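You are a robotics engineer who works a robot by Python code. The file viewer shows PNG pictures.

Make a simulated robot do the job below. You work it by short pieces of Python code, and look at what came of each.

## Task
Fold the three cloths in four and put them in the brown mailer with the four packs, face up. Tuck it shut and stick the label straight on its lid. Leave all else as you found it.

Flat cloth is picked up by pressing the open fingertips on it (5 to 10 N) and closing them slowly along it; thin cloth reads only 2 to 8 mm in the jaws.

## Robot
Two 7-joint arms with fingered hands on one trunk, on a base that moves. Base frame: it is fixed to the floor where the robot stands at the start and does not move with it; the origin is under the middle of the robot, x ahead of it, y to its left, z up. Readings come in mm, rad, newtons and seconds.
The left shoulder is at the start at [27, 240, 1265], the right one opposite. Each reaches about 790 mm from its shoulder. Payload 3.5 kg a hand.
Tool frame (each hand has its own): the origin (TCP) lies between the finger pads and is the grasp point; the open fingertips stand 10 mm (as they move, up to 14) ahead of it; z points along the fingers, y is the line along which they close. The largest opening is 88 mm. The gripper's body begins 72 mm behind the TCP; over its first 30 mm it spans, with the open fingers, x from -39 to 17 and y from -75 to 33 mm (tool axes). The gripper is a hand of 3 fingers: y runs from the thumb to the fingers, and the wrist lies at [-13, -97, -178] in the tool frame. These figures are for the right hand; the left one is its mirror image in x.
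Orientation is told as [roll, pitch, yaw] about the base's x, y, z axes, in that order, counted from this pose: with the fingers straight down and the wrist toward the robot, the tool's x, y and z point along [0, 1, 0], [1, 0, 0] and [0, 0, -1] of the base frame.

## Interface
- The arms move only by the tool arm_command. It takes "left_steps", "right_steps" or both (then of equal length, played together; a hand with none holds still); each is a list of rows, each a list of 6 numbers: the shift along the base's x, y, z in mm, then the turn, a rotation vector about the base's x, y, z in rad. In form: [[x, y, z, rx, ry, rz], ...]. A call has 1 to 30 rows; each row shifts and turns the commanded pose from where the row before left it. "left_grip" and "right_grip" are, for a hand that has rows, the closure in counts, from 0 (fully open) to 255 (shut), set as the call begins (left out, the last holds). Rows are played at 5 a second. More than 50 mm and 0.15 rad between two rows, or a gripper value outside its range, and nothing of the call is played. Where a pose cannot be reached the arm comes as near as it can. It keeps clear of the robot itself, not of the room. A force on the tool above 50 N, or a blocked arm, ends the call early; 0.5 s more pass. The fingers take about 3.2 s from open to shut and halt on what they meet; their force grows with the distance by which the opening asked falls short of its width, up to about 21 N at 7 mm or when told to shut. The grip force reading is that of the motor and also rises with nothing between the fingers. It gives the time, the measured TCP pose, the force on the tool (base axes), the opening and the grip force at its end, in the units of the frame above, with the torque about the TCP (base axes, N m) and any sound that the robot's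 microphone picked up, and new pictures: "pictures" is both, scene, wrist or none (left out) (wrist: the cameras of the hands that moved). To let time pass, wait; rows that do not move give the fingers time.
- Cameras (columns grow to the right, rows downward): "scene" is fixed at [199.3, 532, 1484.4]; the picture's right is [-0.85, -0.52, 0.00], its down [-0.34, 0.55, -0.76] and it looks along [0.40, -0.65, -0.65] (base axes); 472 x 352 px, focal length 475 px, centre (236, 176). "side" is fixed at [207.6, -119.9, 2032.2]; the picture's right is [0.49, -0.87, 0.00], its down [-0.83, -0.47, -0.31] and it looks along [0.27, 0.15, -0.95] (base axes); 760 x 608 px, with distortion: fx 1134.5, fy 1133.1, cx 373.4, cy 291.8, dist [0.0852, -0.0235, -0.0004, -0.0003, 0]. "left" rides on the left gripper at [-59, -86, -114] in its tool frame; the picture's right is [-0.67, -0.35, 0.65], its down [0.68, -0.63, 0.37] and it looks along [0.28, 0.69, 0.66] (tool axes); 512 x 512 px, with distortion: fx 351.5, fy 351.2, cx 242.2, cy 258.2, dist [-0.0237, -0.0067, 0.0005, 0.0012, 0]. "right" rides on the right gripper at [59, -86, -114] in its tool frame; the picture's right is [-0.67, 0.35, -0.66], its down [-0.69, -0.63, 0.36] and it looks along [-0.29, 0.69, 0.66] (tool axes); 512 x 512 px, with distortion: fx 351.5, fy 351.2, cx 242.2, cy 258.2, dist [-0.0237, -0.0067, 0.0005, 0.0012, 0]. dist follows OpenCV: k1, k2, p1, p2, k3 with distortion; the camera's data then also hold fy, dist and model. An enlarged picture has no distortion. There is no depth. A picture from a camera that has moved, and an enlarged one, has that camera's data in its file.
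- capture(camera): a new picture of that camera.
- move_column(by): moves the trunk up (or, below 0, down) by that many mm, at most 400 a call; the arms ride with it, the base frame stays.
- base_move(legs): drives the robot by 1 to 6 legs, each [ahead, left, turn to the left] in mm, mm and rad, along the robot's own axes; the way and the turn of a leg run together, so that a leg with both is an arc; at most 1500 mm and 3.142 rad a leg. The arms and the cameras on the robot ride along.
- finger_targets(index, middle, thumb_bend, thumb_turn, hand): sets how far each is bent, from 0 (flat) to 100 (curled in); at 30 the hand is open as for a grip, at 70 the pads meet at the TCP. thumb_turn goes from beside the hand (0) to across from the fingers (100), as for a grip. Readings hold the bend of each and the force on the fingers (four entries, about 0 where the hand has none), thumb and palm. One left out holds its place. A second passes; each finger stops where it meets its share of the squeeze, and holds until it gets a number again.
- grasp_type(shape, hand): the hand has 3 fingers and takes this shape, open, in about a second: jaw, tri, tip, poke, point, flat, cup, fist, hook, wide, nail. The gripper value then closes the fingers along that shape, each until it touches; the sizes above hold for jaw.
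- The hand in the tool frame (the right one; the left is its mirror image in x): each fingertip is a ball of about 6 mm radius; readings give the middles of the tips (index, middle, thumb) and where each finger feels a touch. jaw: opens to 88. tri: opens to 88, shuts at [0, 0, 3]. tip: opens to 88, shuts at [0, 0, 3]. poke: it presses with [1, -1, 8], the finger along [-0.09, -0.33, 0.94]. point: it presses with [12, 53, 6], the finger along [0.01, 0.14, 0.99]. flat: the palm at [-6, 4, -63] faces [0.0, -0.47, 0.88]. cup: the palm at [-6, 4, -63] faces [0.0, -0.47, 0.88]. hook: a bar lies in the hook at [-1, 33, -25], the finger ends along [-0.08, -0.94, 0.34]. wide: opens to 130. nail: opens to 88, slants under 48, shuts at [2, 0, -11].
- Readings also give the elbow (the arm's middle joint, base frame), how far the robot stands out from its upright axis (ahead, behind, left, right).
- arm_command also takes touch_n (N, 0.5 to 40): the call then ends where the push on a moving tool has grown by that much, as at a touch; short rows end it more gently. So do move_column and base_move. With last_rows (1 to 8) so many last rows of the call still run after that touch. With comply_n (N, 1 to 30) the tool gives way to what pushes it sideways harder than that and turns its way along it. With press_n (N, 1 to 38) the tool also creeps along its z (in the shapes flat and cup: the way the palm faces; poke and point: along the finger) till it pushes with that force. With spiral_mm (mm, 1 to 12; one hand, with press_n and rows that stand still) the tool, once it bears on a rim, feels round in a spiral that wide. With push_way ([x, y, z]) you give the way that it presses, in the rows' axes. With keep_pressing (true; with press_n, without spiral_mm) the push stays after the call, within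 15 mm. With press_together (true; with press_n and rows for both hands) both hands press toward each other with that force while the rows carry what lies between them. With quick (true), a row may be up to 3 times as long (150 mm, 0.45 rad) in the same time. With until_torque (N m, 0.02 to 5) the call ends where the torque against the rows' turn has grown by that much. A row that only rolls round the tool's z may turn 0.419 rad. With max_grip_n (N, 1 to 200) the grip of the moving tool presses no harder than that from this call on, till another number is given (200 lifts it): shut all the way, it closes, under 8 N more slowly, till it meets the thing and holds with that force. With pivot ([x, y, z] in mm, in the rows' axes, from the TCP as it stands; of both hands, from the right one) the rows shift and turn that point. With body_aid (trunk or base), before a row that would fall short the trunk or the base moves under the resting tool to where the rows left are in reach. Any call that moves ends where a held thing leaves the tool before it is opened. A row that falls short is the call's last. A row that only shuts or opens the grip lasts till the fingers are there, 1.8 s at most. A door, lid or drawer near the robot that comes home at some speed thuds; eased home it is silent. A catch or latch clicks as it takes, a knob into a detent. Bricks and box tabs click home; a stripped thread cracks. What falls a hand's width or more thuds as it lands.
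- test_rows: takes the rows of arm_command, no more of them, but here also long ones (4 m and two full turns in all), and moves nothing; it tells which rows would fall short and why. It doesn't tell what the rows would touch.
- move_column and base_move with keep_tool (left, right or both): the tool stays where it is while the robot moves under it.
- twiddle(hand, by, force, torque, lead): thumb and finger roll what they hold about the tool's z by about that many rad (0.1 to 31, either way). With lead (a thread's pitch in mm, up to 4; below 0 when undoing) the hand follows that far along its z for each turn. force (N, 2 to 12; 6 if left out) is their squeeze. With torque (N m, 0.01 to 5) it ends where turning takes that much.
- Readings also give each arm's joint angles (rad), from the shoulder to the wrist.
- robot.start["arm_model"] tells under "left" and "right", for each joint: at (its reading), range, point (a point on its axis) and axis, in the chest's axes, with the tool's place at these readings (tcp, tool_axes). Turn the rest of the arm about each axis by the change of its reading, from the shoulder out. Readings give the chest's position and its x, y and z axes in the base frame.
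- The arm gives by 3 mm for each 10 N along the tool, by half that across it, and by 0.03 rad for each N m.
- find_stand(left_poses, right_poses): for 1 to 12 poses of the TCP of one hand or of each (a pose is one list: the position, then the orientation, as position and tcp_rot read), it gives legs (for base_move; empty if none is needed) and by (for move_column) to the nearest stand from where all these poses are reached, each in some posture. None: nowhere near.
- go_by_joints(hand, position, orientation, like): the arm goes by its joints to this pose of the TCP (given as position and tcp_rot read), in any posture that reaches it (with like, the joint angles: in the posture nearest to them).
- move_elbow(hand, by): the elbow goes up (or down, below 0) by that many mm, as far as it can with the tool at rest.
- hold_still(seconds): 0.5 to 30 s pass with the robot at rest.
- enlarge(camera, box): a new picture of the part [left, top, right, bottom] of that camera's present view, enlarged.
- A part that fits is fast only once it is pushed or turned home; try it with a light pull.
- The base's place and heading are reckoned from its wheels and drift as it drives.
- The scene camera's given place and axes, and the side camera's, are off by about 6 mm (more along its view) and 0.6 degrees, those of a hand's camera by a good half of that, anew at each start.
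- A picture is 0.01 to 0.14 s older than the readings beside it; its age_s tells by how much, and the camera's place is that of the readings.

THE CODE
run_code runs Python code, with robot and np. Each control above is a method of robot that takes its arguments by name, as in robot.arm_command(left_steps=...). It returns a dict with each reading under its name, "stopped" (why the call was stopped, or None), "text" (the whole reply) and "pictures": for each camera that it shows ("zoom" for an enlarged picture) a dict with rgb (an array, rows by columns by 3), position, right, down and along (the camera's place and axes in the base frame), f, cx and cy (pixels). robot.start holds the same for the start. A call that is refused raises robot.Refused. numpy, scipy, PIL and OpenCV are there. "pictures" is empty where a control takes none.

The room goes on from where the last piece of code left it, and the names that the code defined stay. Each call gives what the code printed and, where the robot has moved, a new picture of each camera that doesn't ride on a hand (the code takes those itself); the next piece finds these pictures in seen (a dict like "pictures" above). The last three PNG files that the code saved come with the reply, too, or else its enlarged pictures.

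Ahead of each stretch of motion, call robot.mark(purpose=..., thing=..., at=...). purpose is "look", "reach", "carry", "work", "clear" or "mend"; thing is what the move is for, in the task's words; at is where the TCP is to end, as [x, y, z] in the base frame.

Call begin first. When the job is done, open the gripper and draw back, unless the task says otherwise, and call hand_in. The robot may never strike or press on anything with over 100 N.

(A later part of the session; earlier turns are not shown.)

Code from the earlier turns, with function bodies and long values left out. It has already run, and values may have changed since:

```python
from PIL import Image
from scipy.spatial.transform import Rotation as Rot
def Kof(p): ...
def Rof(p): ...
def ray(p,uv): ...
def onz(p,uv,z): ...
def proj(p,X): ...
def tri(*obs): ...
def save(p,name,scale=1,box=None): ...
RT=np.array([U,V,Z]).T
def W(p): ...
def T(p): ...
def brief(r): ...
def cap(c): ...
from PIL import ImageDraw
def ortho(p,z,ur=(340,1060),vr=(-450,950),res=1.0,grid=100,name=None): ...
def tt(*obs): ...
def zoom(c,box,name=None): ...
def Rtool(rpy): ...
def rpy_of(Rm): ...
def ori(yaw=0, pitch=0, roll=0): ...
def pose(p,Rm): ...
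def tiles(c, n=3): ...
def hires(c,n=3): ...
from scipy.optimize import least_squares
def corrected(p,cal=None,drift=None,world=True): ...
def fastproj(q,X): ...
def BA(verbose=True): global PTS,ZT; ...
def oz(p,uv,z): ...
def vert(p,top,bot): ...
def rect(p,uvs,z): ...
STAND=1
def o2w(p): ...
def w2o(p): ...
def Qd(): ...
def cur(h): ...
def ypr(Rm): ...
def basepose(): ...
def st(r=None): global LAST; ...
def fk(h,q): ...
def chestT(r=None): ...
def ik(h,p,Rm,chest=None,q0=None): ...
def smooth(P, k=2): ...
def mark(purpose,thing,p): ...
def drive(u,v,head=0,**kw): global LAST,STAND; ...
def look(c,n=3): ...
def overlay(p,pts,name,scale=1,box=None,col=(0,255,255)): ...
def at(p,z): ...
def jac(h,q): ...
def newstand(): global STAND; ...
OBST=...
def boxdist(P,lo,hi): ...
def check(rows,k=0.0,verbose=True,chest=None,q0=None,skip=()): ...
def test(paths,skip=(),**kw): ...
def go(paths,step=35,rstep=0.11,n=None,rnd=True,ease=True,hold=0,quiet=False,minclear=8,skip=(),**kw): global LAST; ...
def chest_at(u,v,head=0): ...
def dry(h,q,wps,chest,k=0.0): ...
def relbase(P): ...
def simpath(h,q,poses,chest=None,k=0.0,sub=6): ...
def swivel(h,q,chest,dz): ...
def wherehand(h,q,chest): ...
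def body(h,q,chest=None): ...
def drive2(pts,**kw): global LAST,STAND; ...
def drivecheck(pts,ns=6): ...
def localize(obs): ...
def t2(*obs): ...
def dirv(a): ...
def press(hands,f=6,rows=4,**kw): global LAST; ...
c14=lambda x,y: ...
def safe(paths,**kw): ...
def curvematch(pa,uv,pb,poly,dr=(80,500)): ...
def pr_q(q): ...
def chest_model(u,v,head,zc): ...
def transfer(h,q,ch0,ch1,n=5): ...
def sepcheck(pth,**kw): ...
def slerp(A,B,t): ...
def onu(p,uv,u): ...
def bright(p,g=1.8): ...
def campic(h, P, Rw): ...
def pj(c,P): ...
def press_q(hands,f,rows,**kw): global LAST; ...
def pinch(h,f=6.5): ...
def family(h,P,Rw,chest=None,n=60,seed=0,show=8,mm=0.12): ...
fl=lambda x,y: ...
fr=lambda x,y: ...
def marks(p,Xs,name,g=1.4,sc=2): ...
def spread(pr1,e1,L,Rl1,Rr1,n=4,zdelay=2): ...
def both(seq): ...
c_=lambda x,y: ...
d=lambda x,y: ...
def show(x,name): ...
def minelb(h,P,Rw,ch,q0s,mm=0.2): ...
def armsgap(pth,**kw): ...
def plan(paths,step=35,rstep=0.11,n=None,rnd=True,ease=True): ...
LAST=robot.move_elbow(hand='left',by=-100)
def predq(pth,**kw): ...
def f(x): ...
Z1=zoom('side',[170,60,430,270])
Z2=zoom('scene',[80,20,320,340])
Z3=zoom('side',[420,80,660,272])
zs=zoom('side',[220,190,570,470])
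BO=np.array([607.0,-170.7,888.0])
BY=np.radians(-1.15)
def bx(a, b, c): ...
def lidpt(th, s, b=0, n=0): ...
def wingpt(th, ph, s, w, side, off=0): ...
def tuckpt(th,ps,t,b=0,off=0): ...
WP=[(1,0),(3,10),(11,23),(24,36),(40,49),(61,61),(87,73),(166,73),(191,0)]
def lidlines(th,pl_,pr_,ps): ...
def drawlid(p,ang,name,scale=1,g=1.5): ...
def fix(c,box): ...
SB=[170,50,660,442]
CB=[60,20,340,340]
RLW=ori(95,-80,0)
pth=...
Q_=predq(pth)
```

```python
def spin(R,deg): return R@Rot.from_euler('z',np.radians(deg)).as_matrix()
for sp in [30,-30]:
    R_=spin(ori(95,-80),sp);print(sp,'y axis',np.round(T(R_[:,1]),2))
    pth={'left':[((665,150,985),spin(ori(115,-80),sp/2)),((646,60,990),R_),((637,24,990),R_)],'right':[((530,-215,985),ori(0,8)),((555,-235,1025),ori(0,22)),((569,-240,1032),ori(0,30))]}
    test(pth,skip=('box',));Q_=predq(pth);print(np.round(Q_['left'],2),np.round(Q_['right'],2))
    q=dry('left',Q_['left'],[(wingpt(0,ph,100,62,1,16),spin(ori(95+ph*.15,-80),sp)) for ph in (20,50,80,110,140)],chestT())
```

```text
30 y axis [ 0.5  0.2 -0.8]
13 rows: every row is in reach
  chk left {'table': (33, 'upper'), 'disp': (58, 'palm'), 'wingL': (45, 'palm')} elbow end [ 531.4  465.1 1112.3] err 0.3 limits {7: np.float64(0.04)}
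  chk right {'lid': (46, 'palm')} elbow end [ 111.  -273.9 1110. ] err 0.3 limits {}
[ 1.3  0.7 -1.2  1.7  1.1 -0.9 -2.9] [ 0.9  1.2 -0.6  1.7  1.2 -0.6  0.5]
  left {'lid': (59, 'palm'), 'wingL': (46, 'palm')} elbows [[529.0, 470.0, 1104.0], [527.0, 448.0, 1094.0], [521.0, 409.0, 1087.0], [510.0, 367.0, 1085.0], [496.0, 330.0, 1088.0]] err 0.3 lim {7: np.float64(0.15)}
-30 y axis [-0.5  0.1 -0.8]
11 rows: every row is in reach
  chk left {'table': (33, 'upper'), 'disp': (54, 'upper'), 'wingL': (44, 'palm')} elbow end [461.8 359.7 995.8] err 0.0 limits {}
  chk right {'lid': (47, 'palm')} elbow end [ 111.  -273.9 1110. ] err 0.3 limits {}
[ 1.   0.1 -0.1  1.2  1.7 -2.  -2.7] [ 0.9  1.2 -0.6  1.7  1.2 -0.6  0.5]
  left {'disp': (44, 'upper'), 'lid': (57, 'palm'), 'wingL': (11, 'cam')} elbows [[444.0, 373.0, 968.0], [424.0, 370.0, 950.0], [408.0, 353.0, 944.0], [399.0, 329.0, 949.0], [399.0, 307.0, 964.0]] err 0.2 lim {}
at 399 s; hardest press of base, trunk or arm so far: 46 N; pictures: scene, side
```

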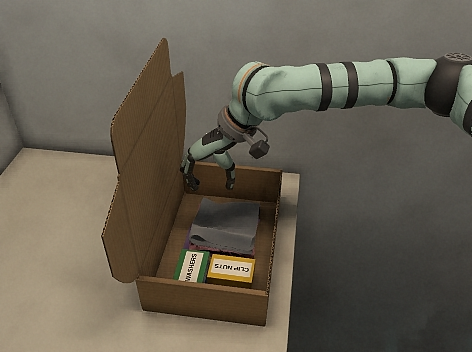

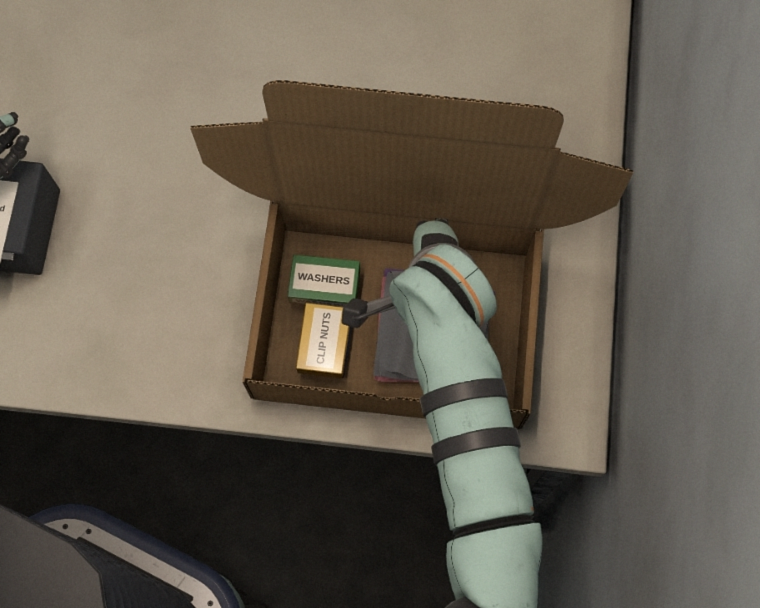

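```python
sp=-15;R_=spin(ori(100,-80),sp)
pth={'left':[((665,150,990),spin(ori(118,-80),sp/2)),((645,60,992),R_),((638,24,992),R_)],'right':[((530,-215,985),ori(0,8)),((555,-235,1025),ori(0,22)),((569,-240,1032),ori(0,30))]}
test(pth,skip=('box',));Q_=predq(pth);print(np.round(Q_['left'],2))
q=dry('left',Q_['left'],[(wingpt(0,ph,102,62,1,16),spin(ori(100+ph*.2,-80),sp+ph*.1)) for ph in (20,50,80,110,140)],chestT())
mark('reach','mailer: left wing of the lid',(638,24,992))
go(pth,step=28,skip=('box',),minclear=20,left_grip=250)
drawlid(fix('side',SB),(-.5,0,0,0),'z1.png',1.3);drawlid(fix('scene',CB),(-.5,0,0,0),'z2.png',2.5)
pl=look('left');drawlid(pl,(-.5,0,0,0),'l.png',.67)
```

```text
10 rows: every row is in reach
  chk left {'table': (34, 'upper'), 'disp': (50, 'upper'), 'wingL': (43, 'palm')} elbow end [451.4 366.  979.2] err 0.3 limits {}
  chk right {'lid': (47, 'palm')} elbow end [ 111.  -273.9 1110. ] err 0.1 limits {}
[ 1.   0.1 -0.2  1.4  1.5 -1.9 -2.8]
  left {'disp': (44, 'upper'), 'wingL': (44, 'palm')} elbows [[433.0, 376.0, 955.0], [414.0, 369.0, 941.0], [400.0, 347.0, 940.0], [394.0, 320.0, 952.0], [396.0, 292.0, 975.0]] err 0.3 lim {}
t 401.6 stopped None base [ 81.9 267.1 -21. ] chest [  94.4  260.6 1160.6] bow 7.4 out [680.0, 250.0, 320.0, 570.0] trunk [-237.0, 217.0]
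  left [637.7  23.7 992. ] ypr [-203.2  -72.1   55.1] F [0.6 1.8 0.4] w 3.6 gf 0.1 ff [0.0, 0.3, 0.0, 0.1, 0.0, 0.0] elb [464.5 386.5 988. ] q [0.99, 0.22, -0.27, 1.44, 1.52, -1.78, -2.74]
  right [ 568.7 -241.1 1031.2] ypr [ 0.  29.8  0.2] F [ 0.5  1.1 -1.3] w 46.2 gf 0.0 ff [0.0, 0.4, 0.0, 0.1, 0.0, 0.0] elb [ 107.9 -272.7 1112. ] q [0.87, 1.25, -0.61, 1.69, 1.26, -0.63, 0.49]
  >> left joints allow a turn about the tool's z of: [5.061, -3.665] | right joints allow a turn about the tool's z of: [2.967, 0.0] | hardest press of base, trunk or arm so far: 46 N | stops so far: 2
at 402 s; hardest press of base, trunk or arm so far: 46 N; pictures: scene, side, z1.png, z2.png, l.png
```

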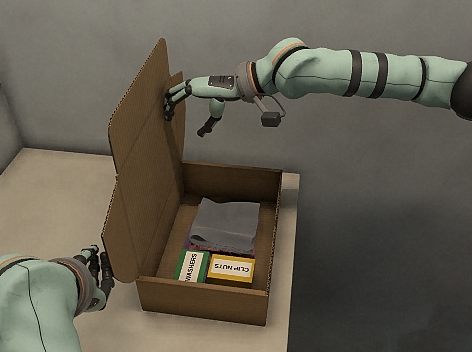

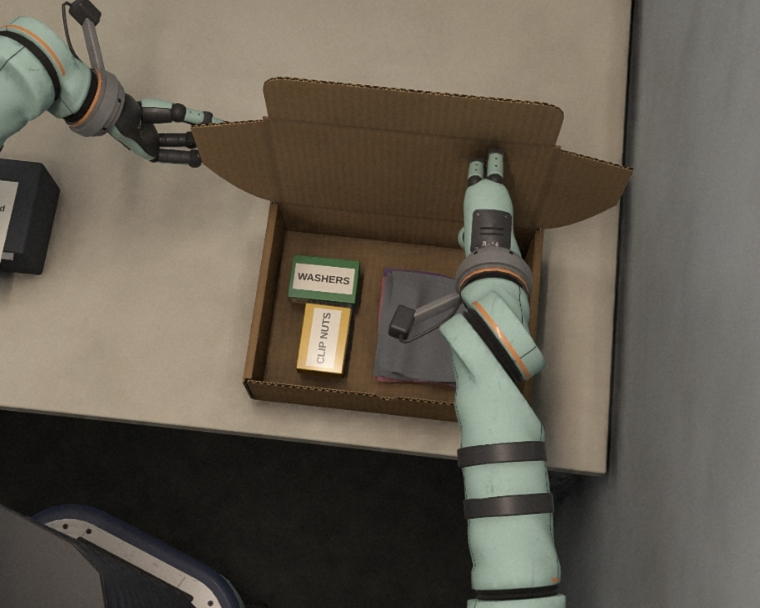

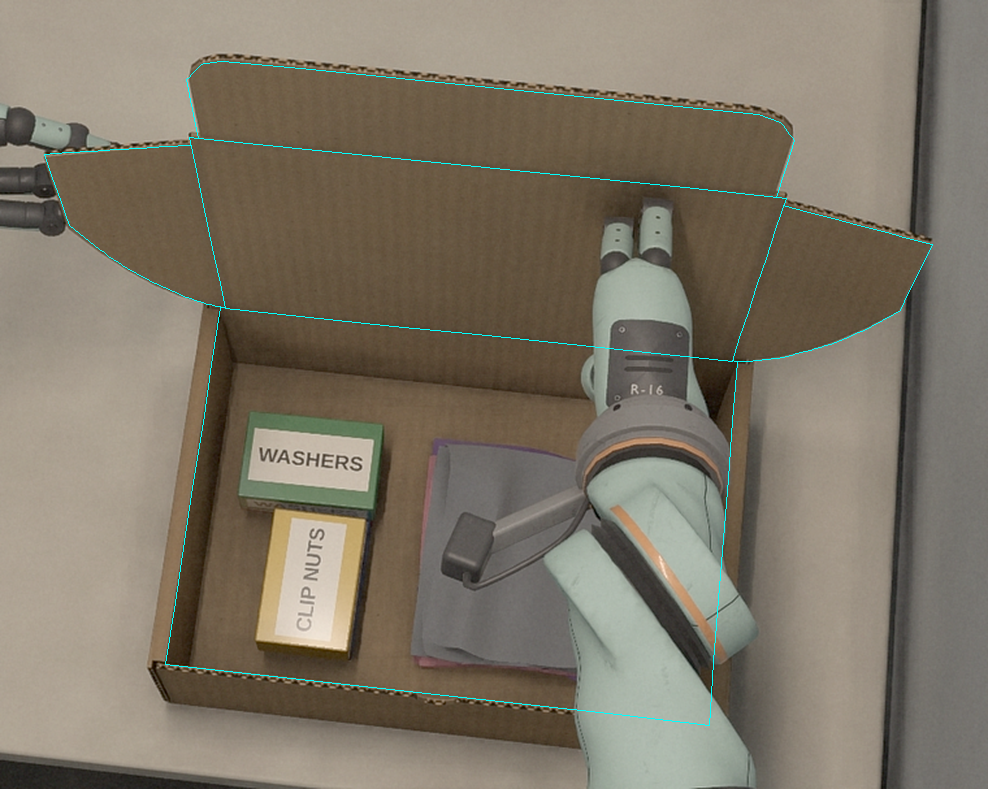

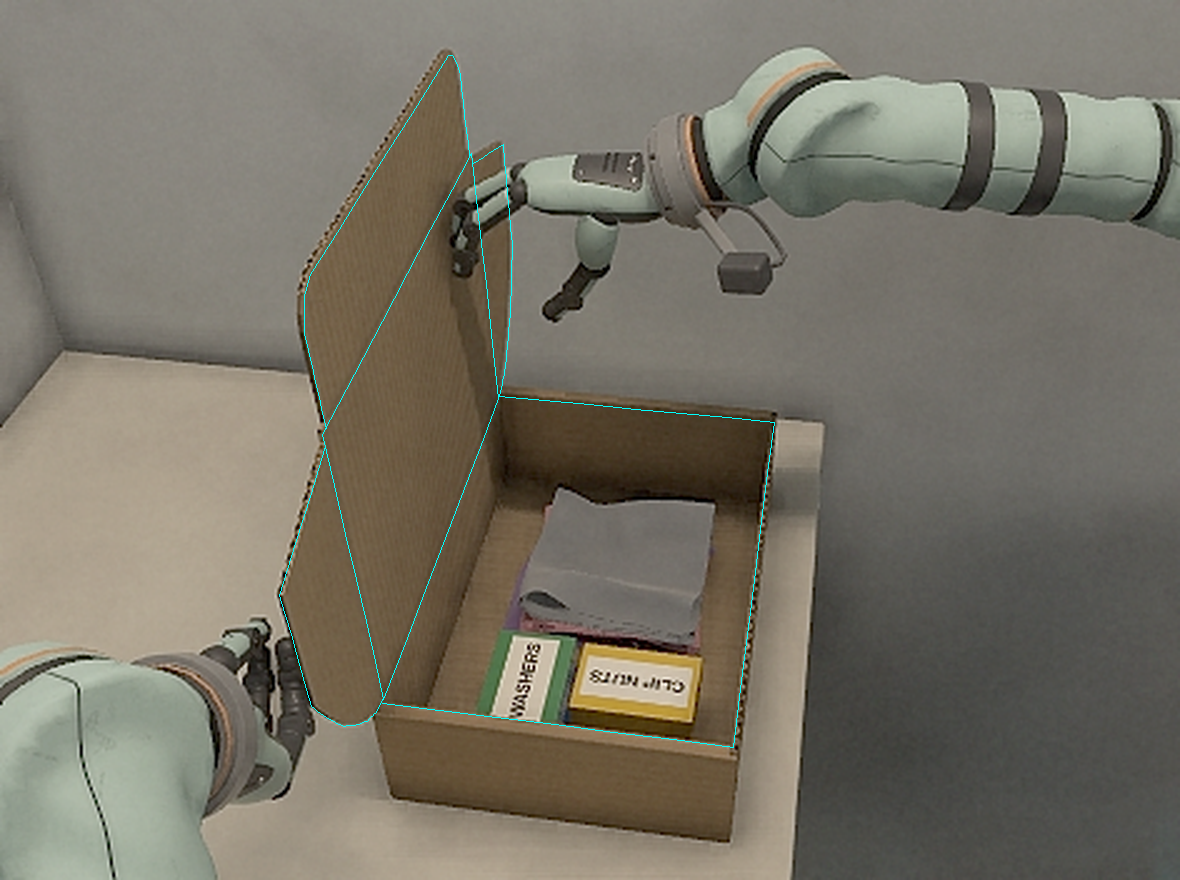

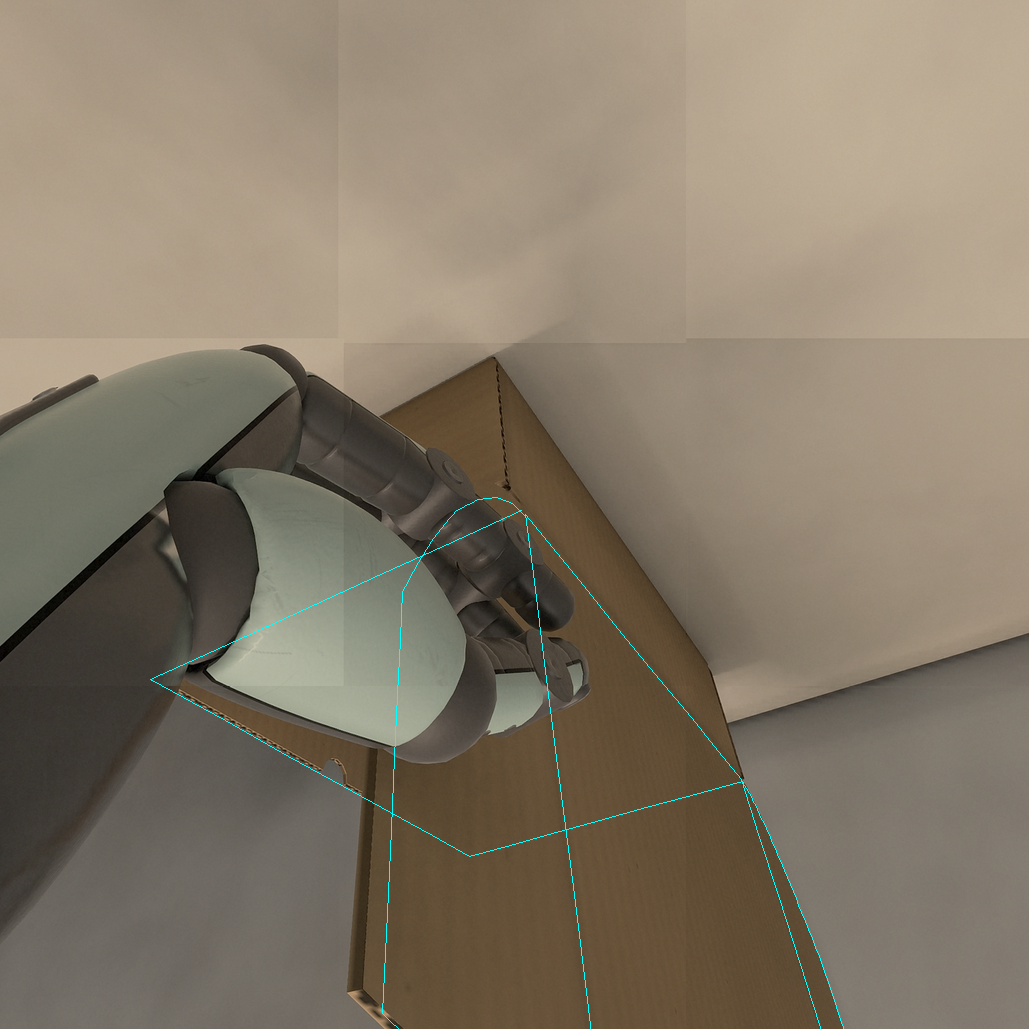

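```python
def LW(ph,off=16,w=62,s=104): return (wingpt(0,ph,s,w,1,off)+[0,4,0],spin(ori(100+ph*.2,-80),-15+ph*.1))
mark('work','mailer: fold the left wing in',LW(105)[0])
go({'left':[LW(ph) for ph in (5,25,45,65,85,105)]},step=12,skip=('wingL',),minclear=15)
drawlid(fix('side',SB),(-1,100,0,0),'z1.png',1.3);drawlid(fix('scene',CB),(-1,100,0,0),'z2.png',2.5)
pl=look('left');drawlid(pl,(-1,100,0,0),'l.png',.67)
```

```text
t 404.5 stopped None base [ 81.9 267.1 -21. ] chest [  93.9  260.6 1161. ] bow 7.4 out [680.0, 250.0, 310.0, 570.0] trunk [-237.0, 217.0]
  left [546.1 -28.3 992.2] ypr [145.8 -79.1  24.9] F [ 0.4  3.5 -0.7] w 3.6 gf 0.0 ff [0.0, 0.6, 0.1, 0.0, 0.0, 1.1] elb [460.  365.6 993. ] q [1.05, 0.2, -0.73, 1.73, 1.05, -1.72, -2.02]
  right [ 568.8 -240.7 1031.5] ypr [ 0.  29.8  0.3] F [-0.3  0.3 -1.4] w 46.9 gf 0.1 ff [0.8, 0.0, 0.0, 0.0, 0.0, 0.1] elb [ 108.8 -273.1 1112. ] q [0.87, 1.25, -0.61, 1.68, 1.26, -0.63, 0.49]
  >> left joints allow a turn about the tool's z of: [3.665, -2.094] | hardest press of base, trunk or arm so far: 46 N | stops so far: 2
at 405 s; hardest press of base, trunk or arm so far: 46 N; pictures: scene, side, z1.png, z2.png, l.png
```

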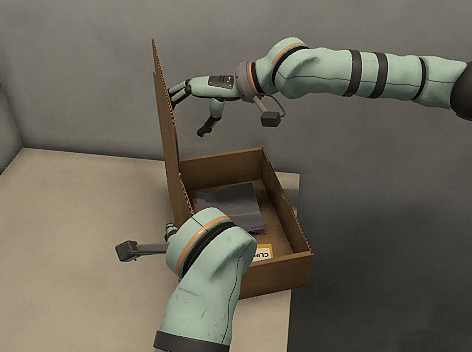

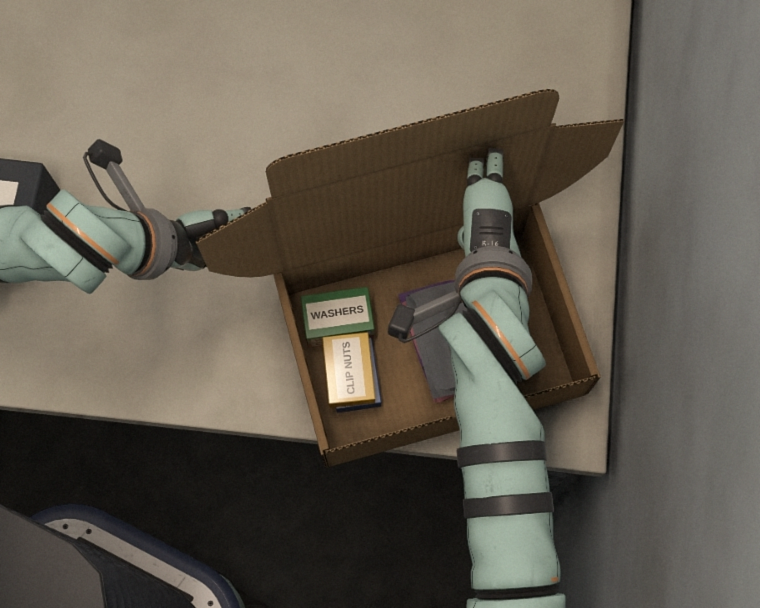

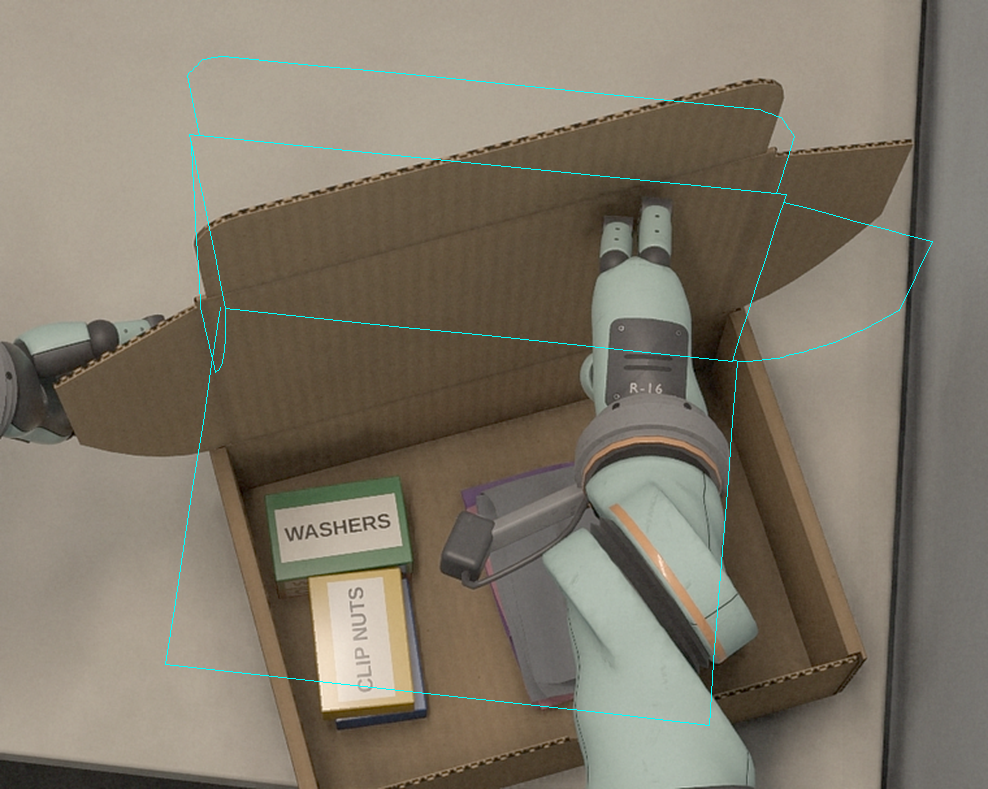

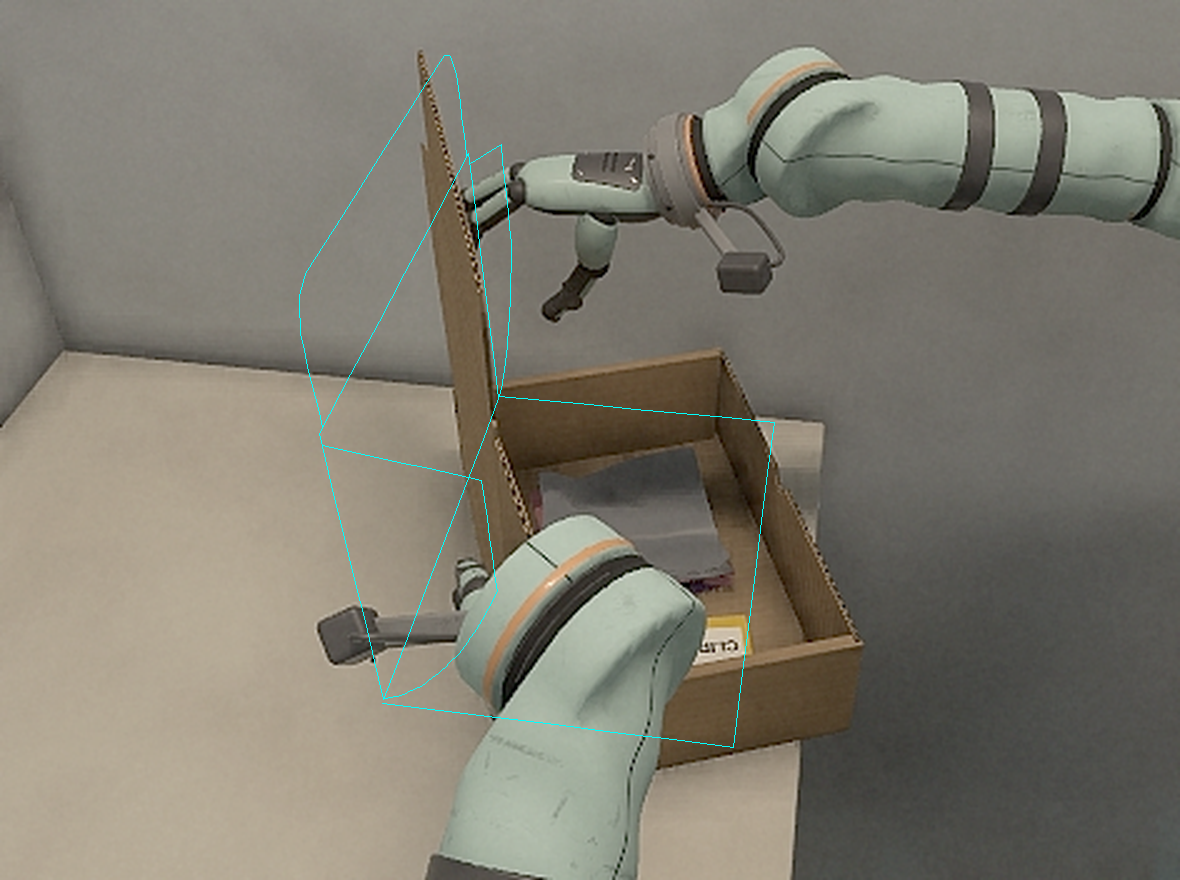

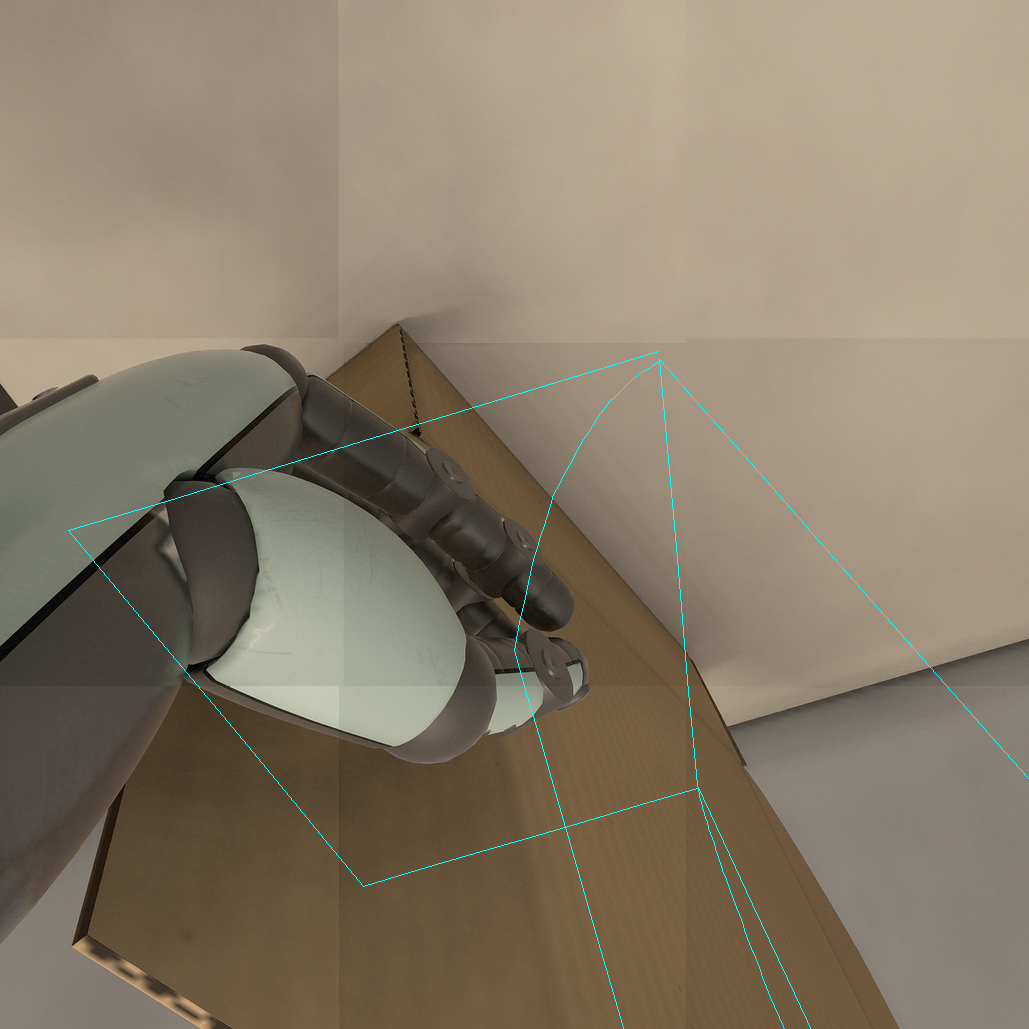

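```python
ZA=fix('side',[170,70,660,480]);save(bright(ZA,1.5),'z1.png',1.6)
ZB=fix('scene',[100,20,340,340]);save(bright(ZB,1.5),'z2.png',3)
```

```text
at 405 s; hardest press of base, trunk or arm so far: 46 N; pictures: z1.png, z2.png
```

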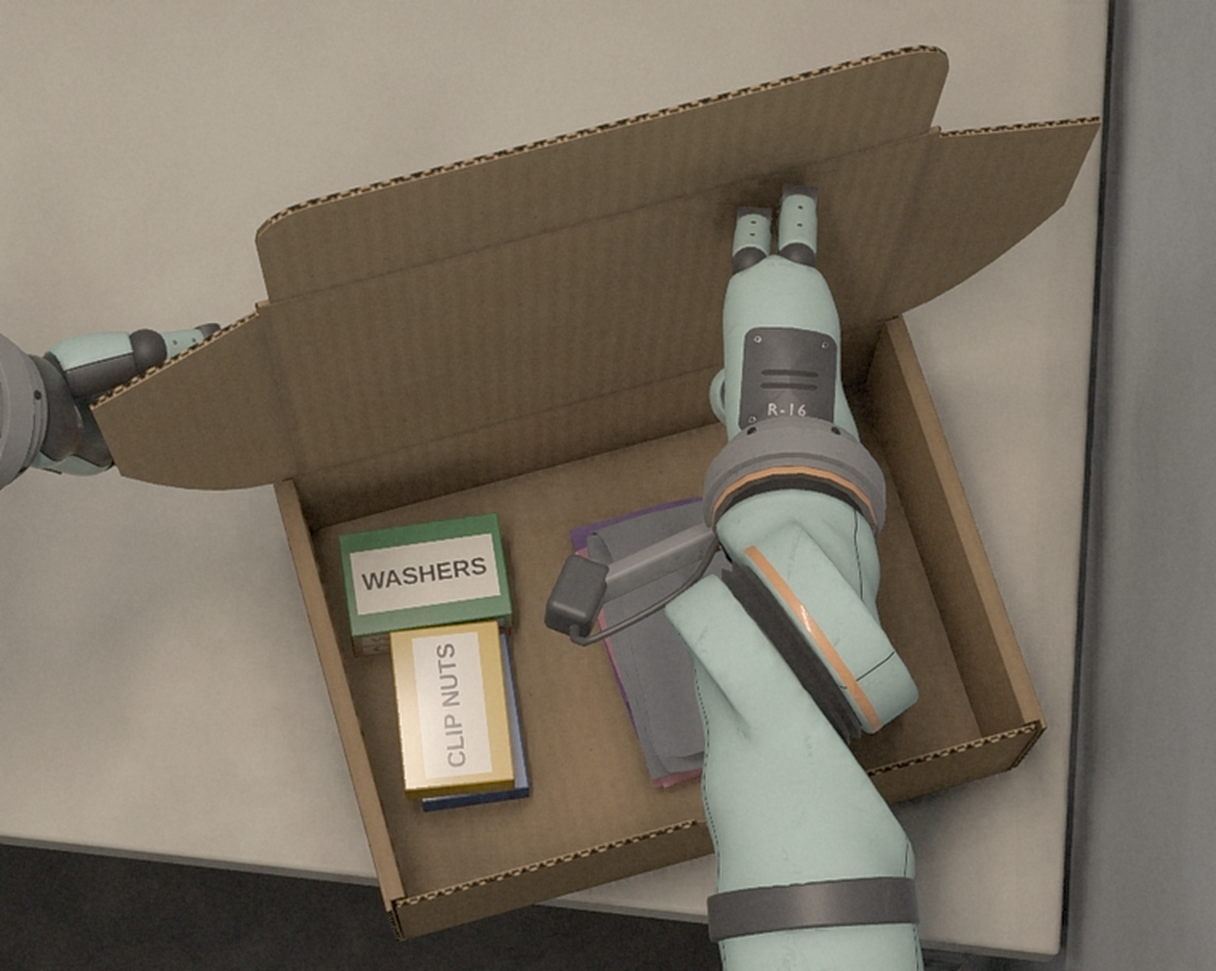

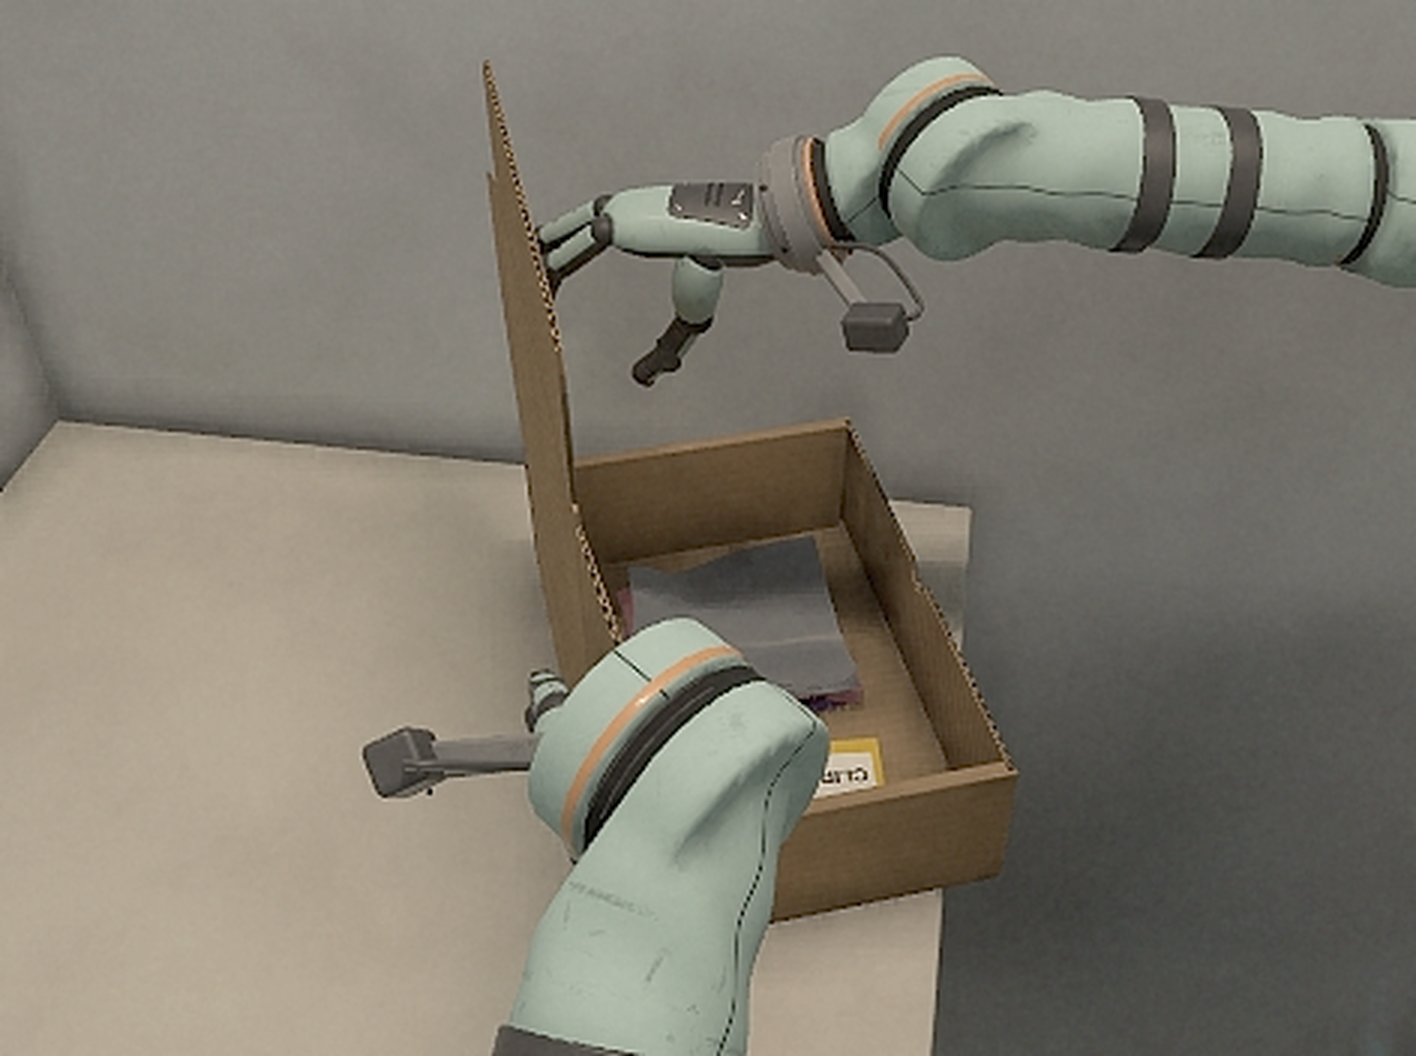

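```python
ANG=np.array([0.,0,0,0])
def feat(n,A):
    th,a,b,ps=A
    return {'iBL':lambda:bx(-1,140.3,0),'iFL':lambda:bx(-199,140.3,0),'iFR':lambda:bx(-199,-140.3,0),'iBR':lambda:bx(-1,-140.3,0),
     'oFL':lambda:bx(-202.5,149,-1),'oFR':lambda:bx(-202.5,-149,-1),'bFL':lambda:bx(-202.5,149,-83),'bFR':lambda:bx(-202.5,-149,-83),'bBL':lambda:bx(3,149,-83),
     'cL':lambda:lidpt(th,198.5,133),'cR':lambda:lidpt(th,198.5,-133),'wLt':lambda:wingpt(th,a,166,73,1),'wLb':lambda:wingpt(th,a,87,73,1),
     'wRt':lambda:wingpt(th,b,166,73,-1),'wRb':lambda:wingpt(th,b,87,73,-1),'tL':lambda:tuckpt(th,ps,75,115),'tR':lambda:tuckpt(th,ps,75,-115)}[n]()
def fitbox(obs,prior=None):
    global BO,BY,ANG
    x0=np.r_[BO[:2],np.degrees(BY),ANG if prior is None else prior];cs=[corrected(p) for p,_,_ in obs]
    def f(x):
        global BO,BY
        BO=np.array([x[0],x[1],888.]);BY=np.radians(x[2]);r=[]
        for c,(p,n,uv) in zip(cs,obs):
            X=W(feat(n,x[3:]));d=np.linalg.norm(X-c['position']);r.append((np.ravel(fastproj(c,X))-uv)*d/c['f'])
        return np.r_[np.concatenate(r),(x-x0)*[.02,.02,.05,.02,.02,.02,.02]]
    s=least_squares(f,x0,loss='soft_l1');f(s.x);ANG=s.x[3:];print('box',np.round(s.x[:3],1),'lid,wL,wR,tuck',np.round(ANG,1),'res mm',np.linalg.norm(s.fun[:-7].reshape(-1,2),axis=1).round(1))
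BO0,BY0=BO.copy(),BY
BO=np.array([575.,-170,888]);BY=np.radians(20)
fitbox([(ZA,n,np.array(uv)/1.6) for n,uv in dict(iBL=(295,481),iFL=(401,900),iFR=(1027,722),iBR=(888,323),cL=(270,304),cR=(929,135),wLt=(92,407),wLb=(120,474),wRt=(1100,124),wRb=(1063,207),tL=(293,214),tR=(905,56),bFL=(403,940),bFR=(1013,768)).items()])
for n in ['bFL','bFR','bBL','wRt','wLt']: print(n,feat(n,ANG))
drawlid(ZA,ANG,'z1.png',1.6);drawlid(ZB,ANG,'z2.png',2.5);print(LAST['text'])
```

```text
box [ 581.7 -173.9   21.3] lid,wL,wR,tuck [0.7 7.1 1.4 0.4] res mm [1.1 2.6 1.1 2.1 1.2 1.  1.  0.3 0.7 0.8 1.6 2.5 2.6 1.3]
bFL [ 339.  -108.5  805. ]
bFR [ 447.1 -386.2  805. ]
bBL [530.5 -34.  805. ]
wRt [ 654.7 -371.4 1054. ]
wLt [ 495.3   17.7 1053.9]
clock: 404.5
left_position: [509.6, 184.6, 992.2]
left_tcp_rot: [0.435, 1.381, 2.944]
left_ft_force: [-1.0, 3.4, -0.7]
left_moment: [-0.27, -0.02, -0.15]
left_grip_width: 3.6
left_gripper_force: 0.0
left_shape: jaw
left_bend: [70.0, 70.0, 68.0, 100.0]
left_finger forces: [0.0, 0.6, 0.1, 0.0, 0.0, 1.1]
left_fingertips: [[-4.4, 7.0, 3.3], [9.7, 6.7, 2.7], [0.0, -7.1, 2.5]]
left_touch: [-, [18.1, 31.9, -33.2], -]
left_joint angles: [1.047, 0.201, -0.73, 1.733, 1.054, -1.719, -2.023]
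left_elbow: [277.0, 514.0, 993.0]
right_position: [613.1, -2.2, 1031.5]
right_tcp_rot: [0.005, -0.52, 0.4]
right_ft_force: [-0.4, 0.2, -1.4]
right_moment: [-0.05, -0.09, -0.18]
right_grip_width: 46.9
right_gripper_force: 0.1
right_shape: jaw
right_bend: [49.0, 49.0, 48.0, 100.0]
right_finger forces: [0.8, 0.0, 0.0, 0.0, 0.0, 0.1]
right_fingertips: [[5.8, 28.9, 2.9], [-8.6, 30.2, 3.6], [0.0, -30.9, 3.4]]
right_touch: [[9.4, 35.1, 4.2], -, -]
right_joint angles: [0.871, 1.246, -0.614, 1.684, 1.264, -0.632, 0.494]
right_elbow: [202.0, -211.0, 1112.0]
left joints allow a turn about the tool's z of: [3.665, -2.094]
trunk travel left (down, up): [-237.0, 217.0]
robot x, y, heading: [-33.0, 276.1, 0.033]
stands out: [680.0, 250.0, 310.0, 570.0]
chest position: [-19.4, 274.8, 1161.0]
chest axes: [[0.9913, 0.0285, -0.1284], [-0.0286, 0.9996, 0.0012], [0.1283, 0.0025, 0.9917]]
hardest press of base, trunk or arm so far: 46 N
stops so far: 2
at 405 s; hardest press of base, trunk or arm so far: 46 N; pictures: z1.png, z2.png
```

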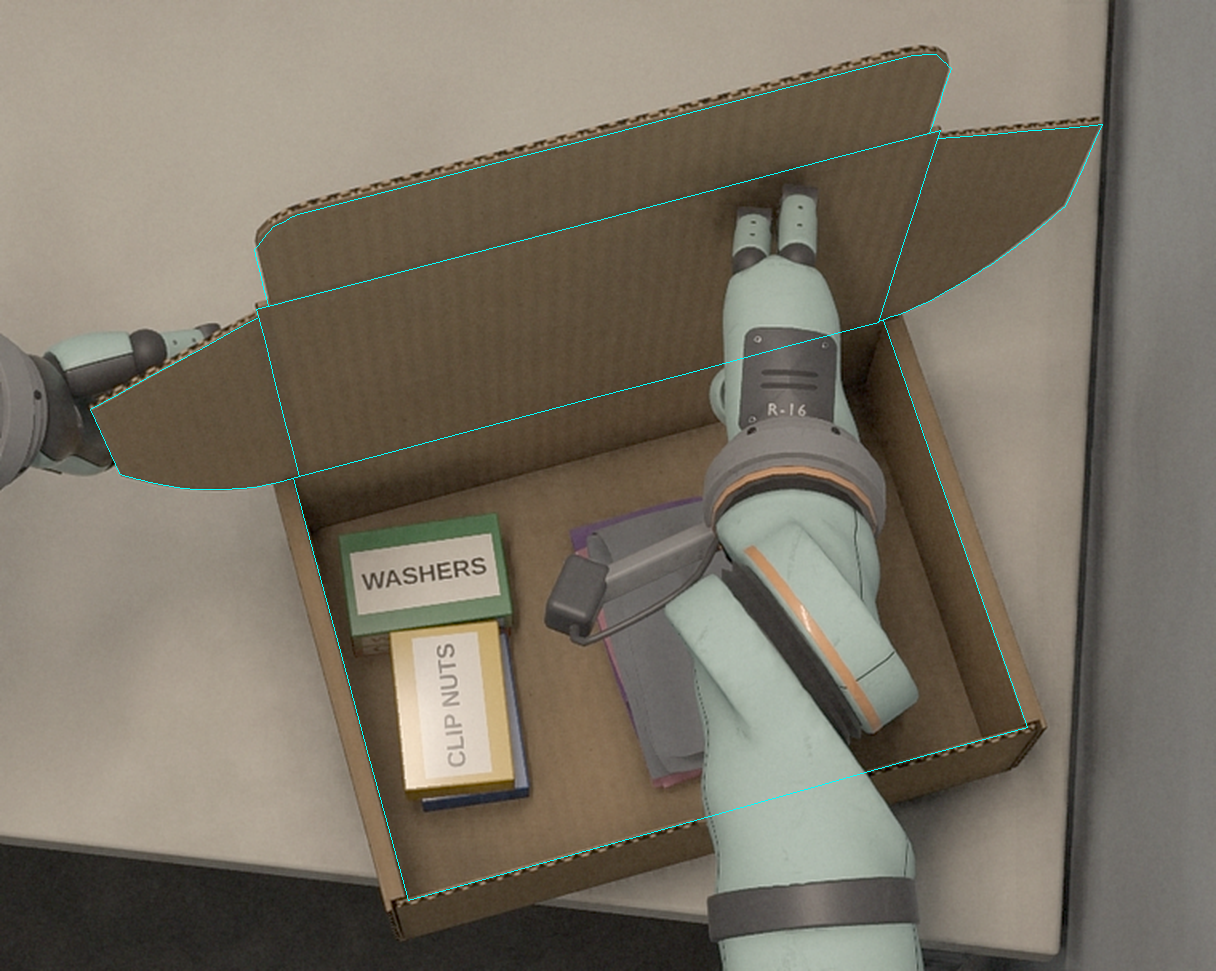

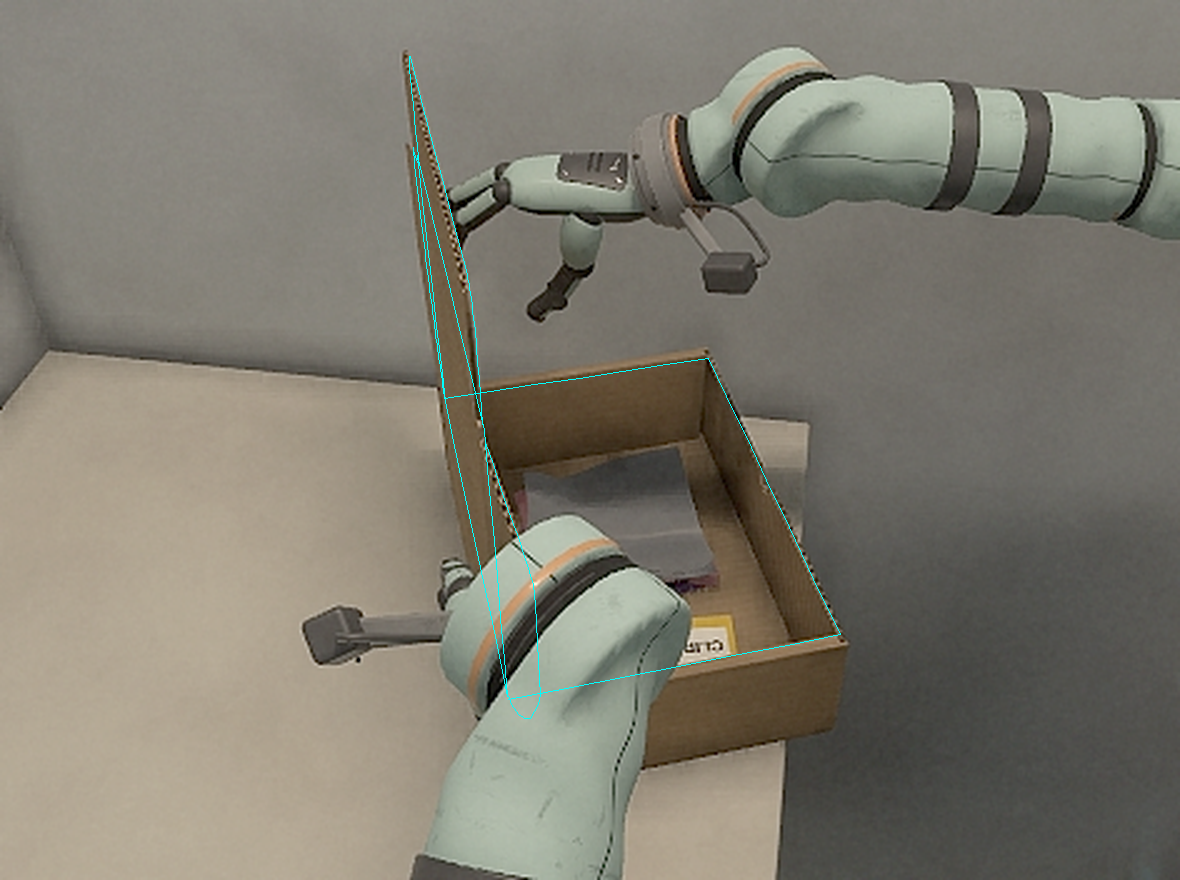

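```python
def setobst():
    def bb(P,m=2): P=np.array(P);return ((P.min(0)-m).tolist(),(P.max(0)+m).tolist())
    for n in ['box','lid','wingL','wingR']: OBST.pop(n,None)
def boxcloud(A=None):
    th,a,b,ps=ANG if A is None else A;C={}
    C['panel']=[lidpt(th,s,y) for s in np.linspace(0,198,15) for y in np.linspace(-137,137,19)]
    C['tuck']=[tuckpt(th,ps,t,y) for t in np.linspace(0,75,7) for y in np.linspace(-130,130,19)]
    ws=lambda s:np.interp(s,[p[0] for p in WP],[p[1] for p in WP])
    C['wL']=[wingpt(th,a,s,ws(s)*f,1) for s in np.r_[np.linspace(5,190,14),87,166] for f in np.linspace(0,1,7)]
    C['wR']=[wingpt(th,b,s,ws(s)*f,-1) for s in np.r_[np.linspace(5,190,14),87,166] for f in np.linspace(0,1,7)]
    C['walls']=[bx(x,y,z) for z in (0,-15,-30,-50) for x,y in [(x,sg*145) for sg in(1,-1) for x in np.linspace(-201,0,16)]+[(-201.5,y) for y in np.linspace(-145,145,22)]]
    return {k:np.array(v) for k,v in C.items()}
def handpts(h,p,Rm,w):
    sg=1 if h=='right' else -1;Rm=RT.T@Rm;y=w/2+6.5;S=[]
    for x in (6,-9):
        S+=[((x,y,3),6.5,'tip'),((x*1.2,y*.75+12,-12),8,'dip'),((x*1.35,y*.5+27,-33),9,'pip'),((x*1.4,y*.25+24,-55),9,'prox'),((x*1.4,22,-75),11,'mcp')]
    S+=[((0,-y,3),6.5,'ttip'),((0,-y*.85-10,-18),9,'tip2'),((0,-y*.5-25,-45),11,'tmcp'),((0,-y*.25-32,-70),15,'tbase')]
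    return [(p+Rm@np.array([sg*a,b,c]),r,n) for (a,b,c),r,n in S]
def boxcheck(pth,w={},A=None,chest=None,q0=None,**kw):
    C=boxcloud(A)
    rows=plan(pth,**kw)
    for key,R_ in rows.items():
        h=key.split('_')[0];p,Rm=cur(h);poses=[]
        for row in R_:
            p=p+T(Qd()@np.array(row[:3]));Rm=Rot.from_rotvec(Qd()@np.array(row[3:])).as_matrix()@Rm;poses.append((p,Rm))
        o=simpath(h,LAST[h+'_joint angles'],poses,sub=1);best={};ww=w.get(h,LAST[h+'_grip_width'])
        for i,((q,_,_),(p,Rm)) in enumerate(zip(o,poses)):
            for P,rad,nm in body(h,q)+handpts(h,p,Rm,ww):
                for on,X in C.items():
                    d=np.linalg.norm(X-P,axis=1).min()-rad-1.5
                    if d<best.get(on,(1e9,))[0]: best[on]=(round(float(d)),nm,i)
                d=P[1]-rad+412
                if d<best.get('wallR',(1e9,))[0]: best['wallR']=(round(float(d)),nm,i)
        print('  box',h,len(poses),{a:b for a,b in best.items() if b[0]<40})
OB0=dict(OBST);setobst()
g=bx(-201.5,85,-15);print(g)
pth={'left':[((560,20,995),spin(ori(115,-80),-8)),((610,90,997),spin(ori(106,-80),-12)),((650,115,995),spin(ori(102,-80),-15))],
     'right':[((500,-225,1010),ori(5,20)),((400,-180,960),ori(18,5)),(g+[0,0,38],ori(21,0))]}
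test(pth);boxcheck(pth,{'right':40});armsgap(pth);Q_=predq(pth)
q=dry('right',Q_['right'],[(g,ori(21,0)),((410.5,-60,873),ori(0,0))],chestT());print(np.round(q,2))
```

```text
[ 363.1 -167.8  873. ]
9 rows: every row is in reach
  chk left {} elbow end [ 486.1  491.8 1003.4] err 0.0 limits {}
  chk right {} elbow end [  11.1 -280.  1174.9] err 0.0 limits {}
  box left 9 {'panel': (17, 'tip', 0), 'wL': (3, 'prox', 0)}
  box right 9 {'panel': (15, 'dip', 0), 'tuck': (18, 'pip', 0), 'walls': (25, 'tip', 8)}
gap [209, 243, 275, 307, 326, 345, 366, 374, 374]
  right {} elbows [[15.0, -281.0, 1149.0], [98.0, -262.0, 1056.0]] err 0.2 lim {}
[ 0.7  1.1 -0.8  2.3  1.1 -1.4  1.3]
at 405 s; hardest press of base, trunk or arm so far: 46 N; pictures: scene, side
```

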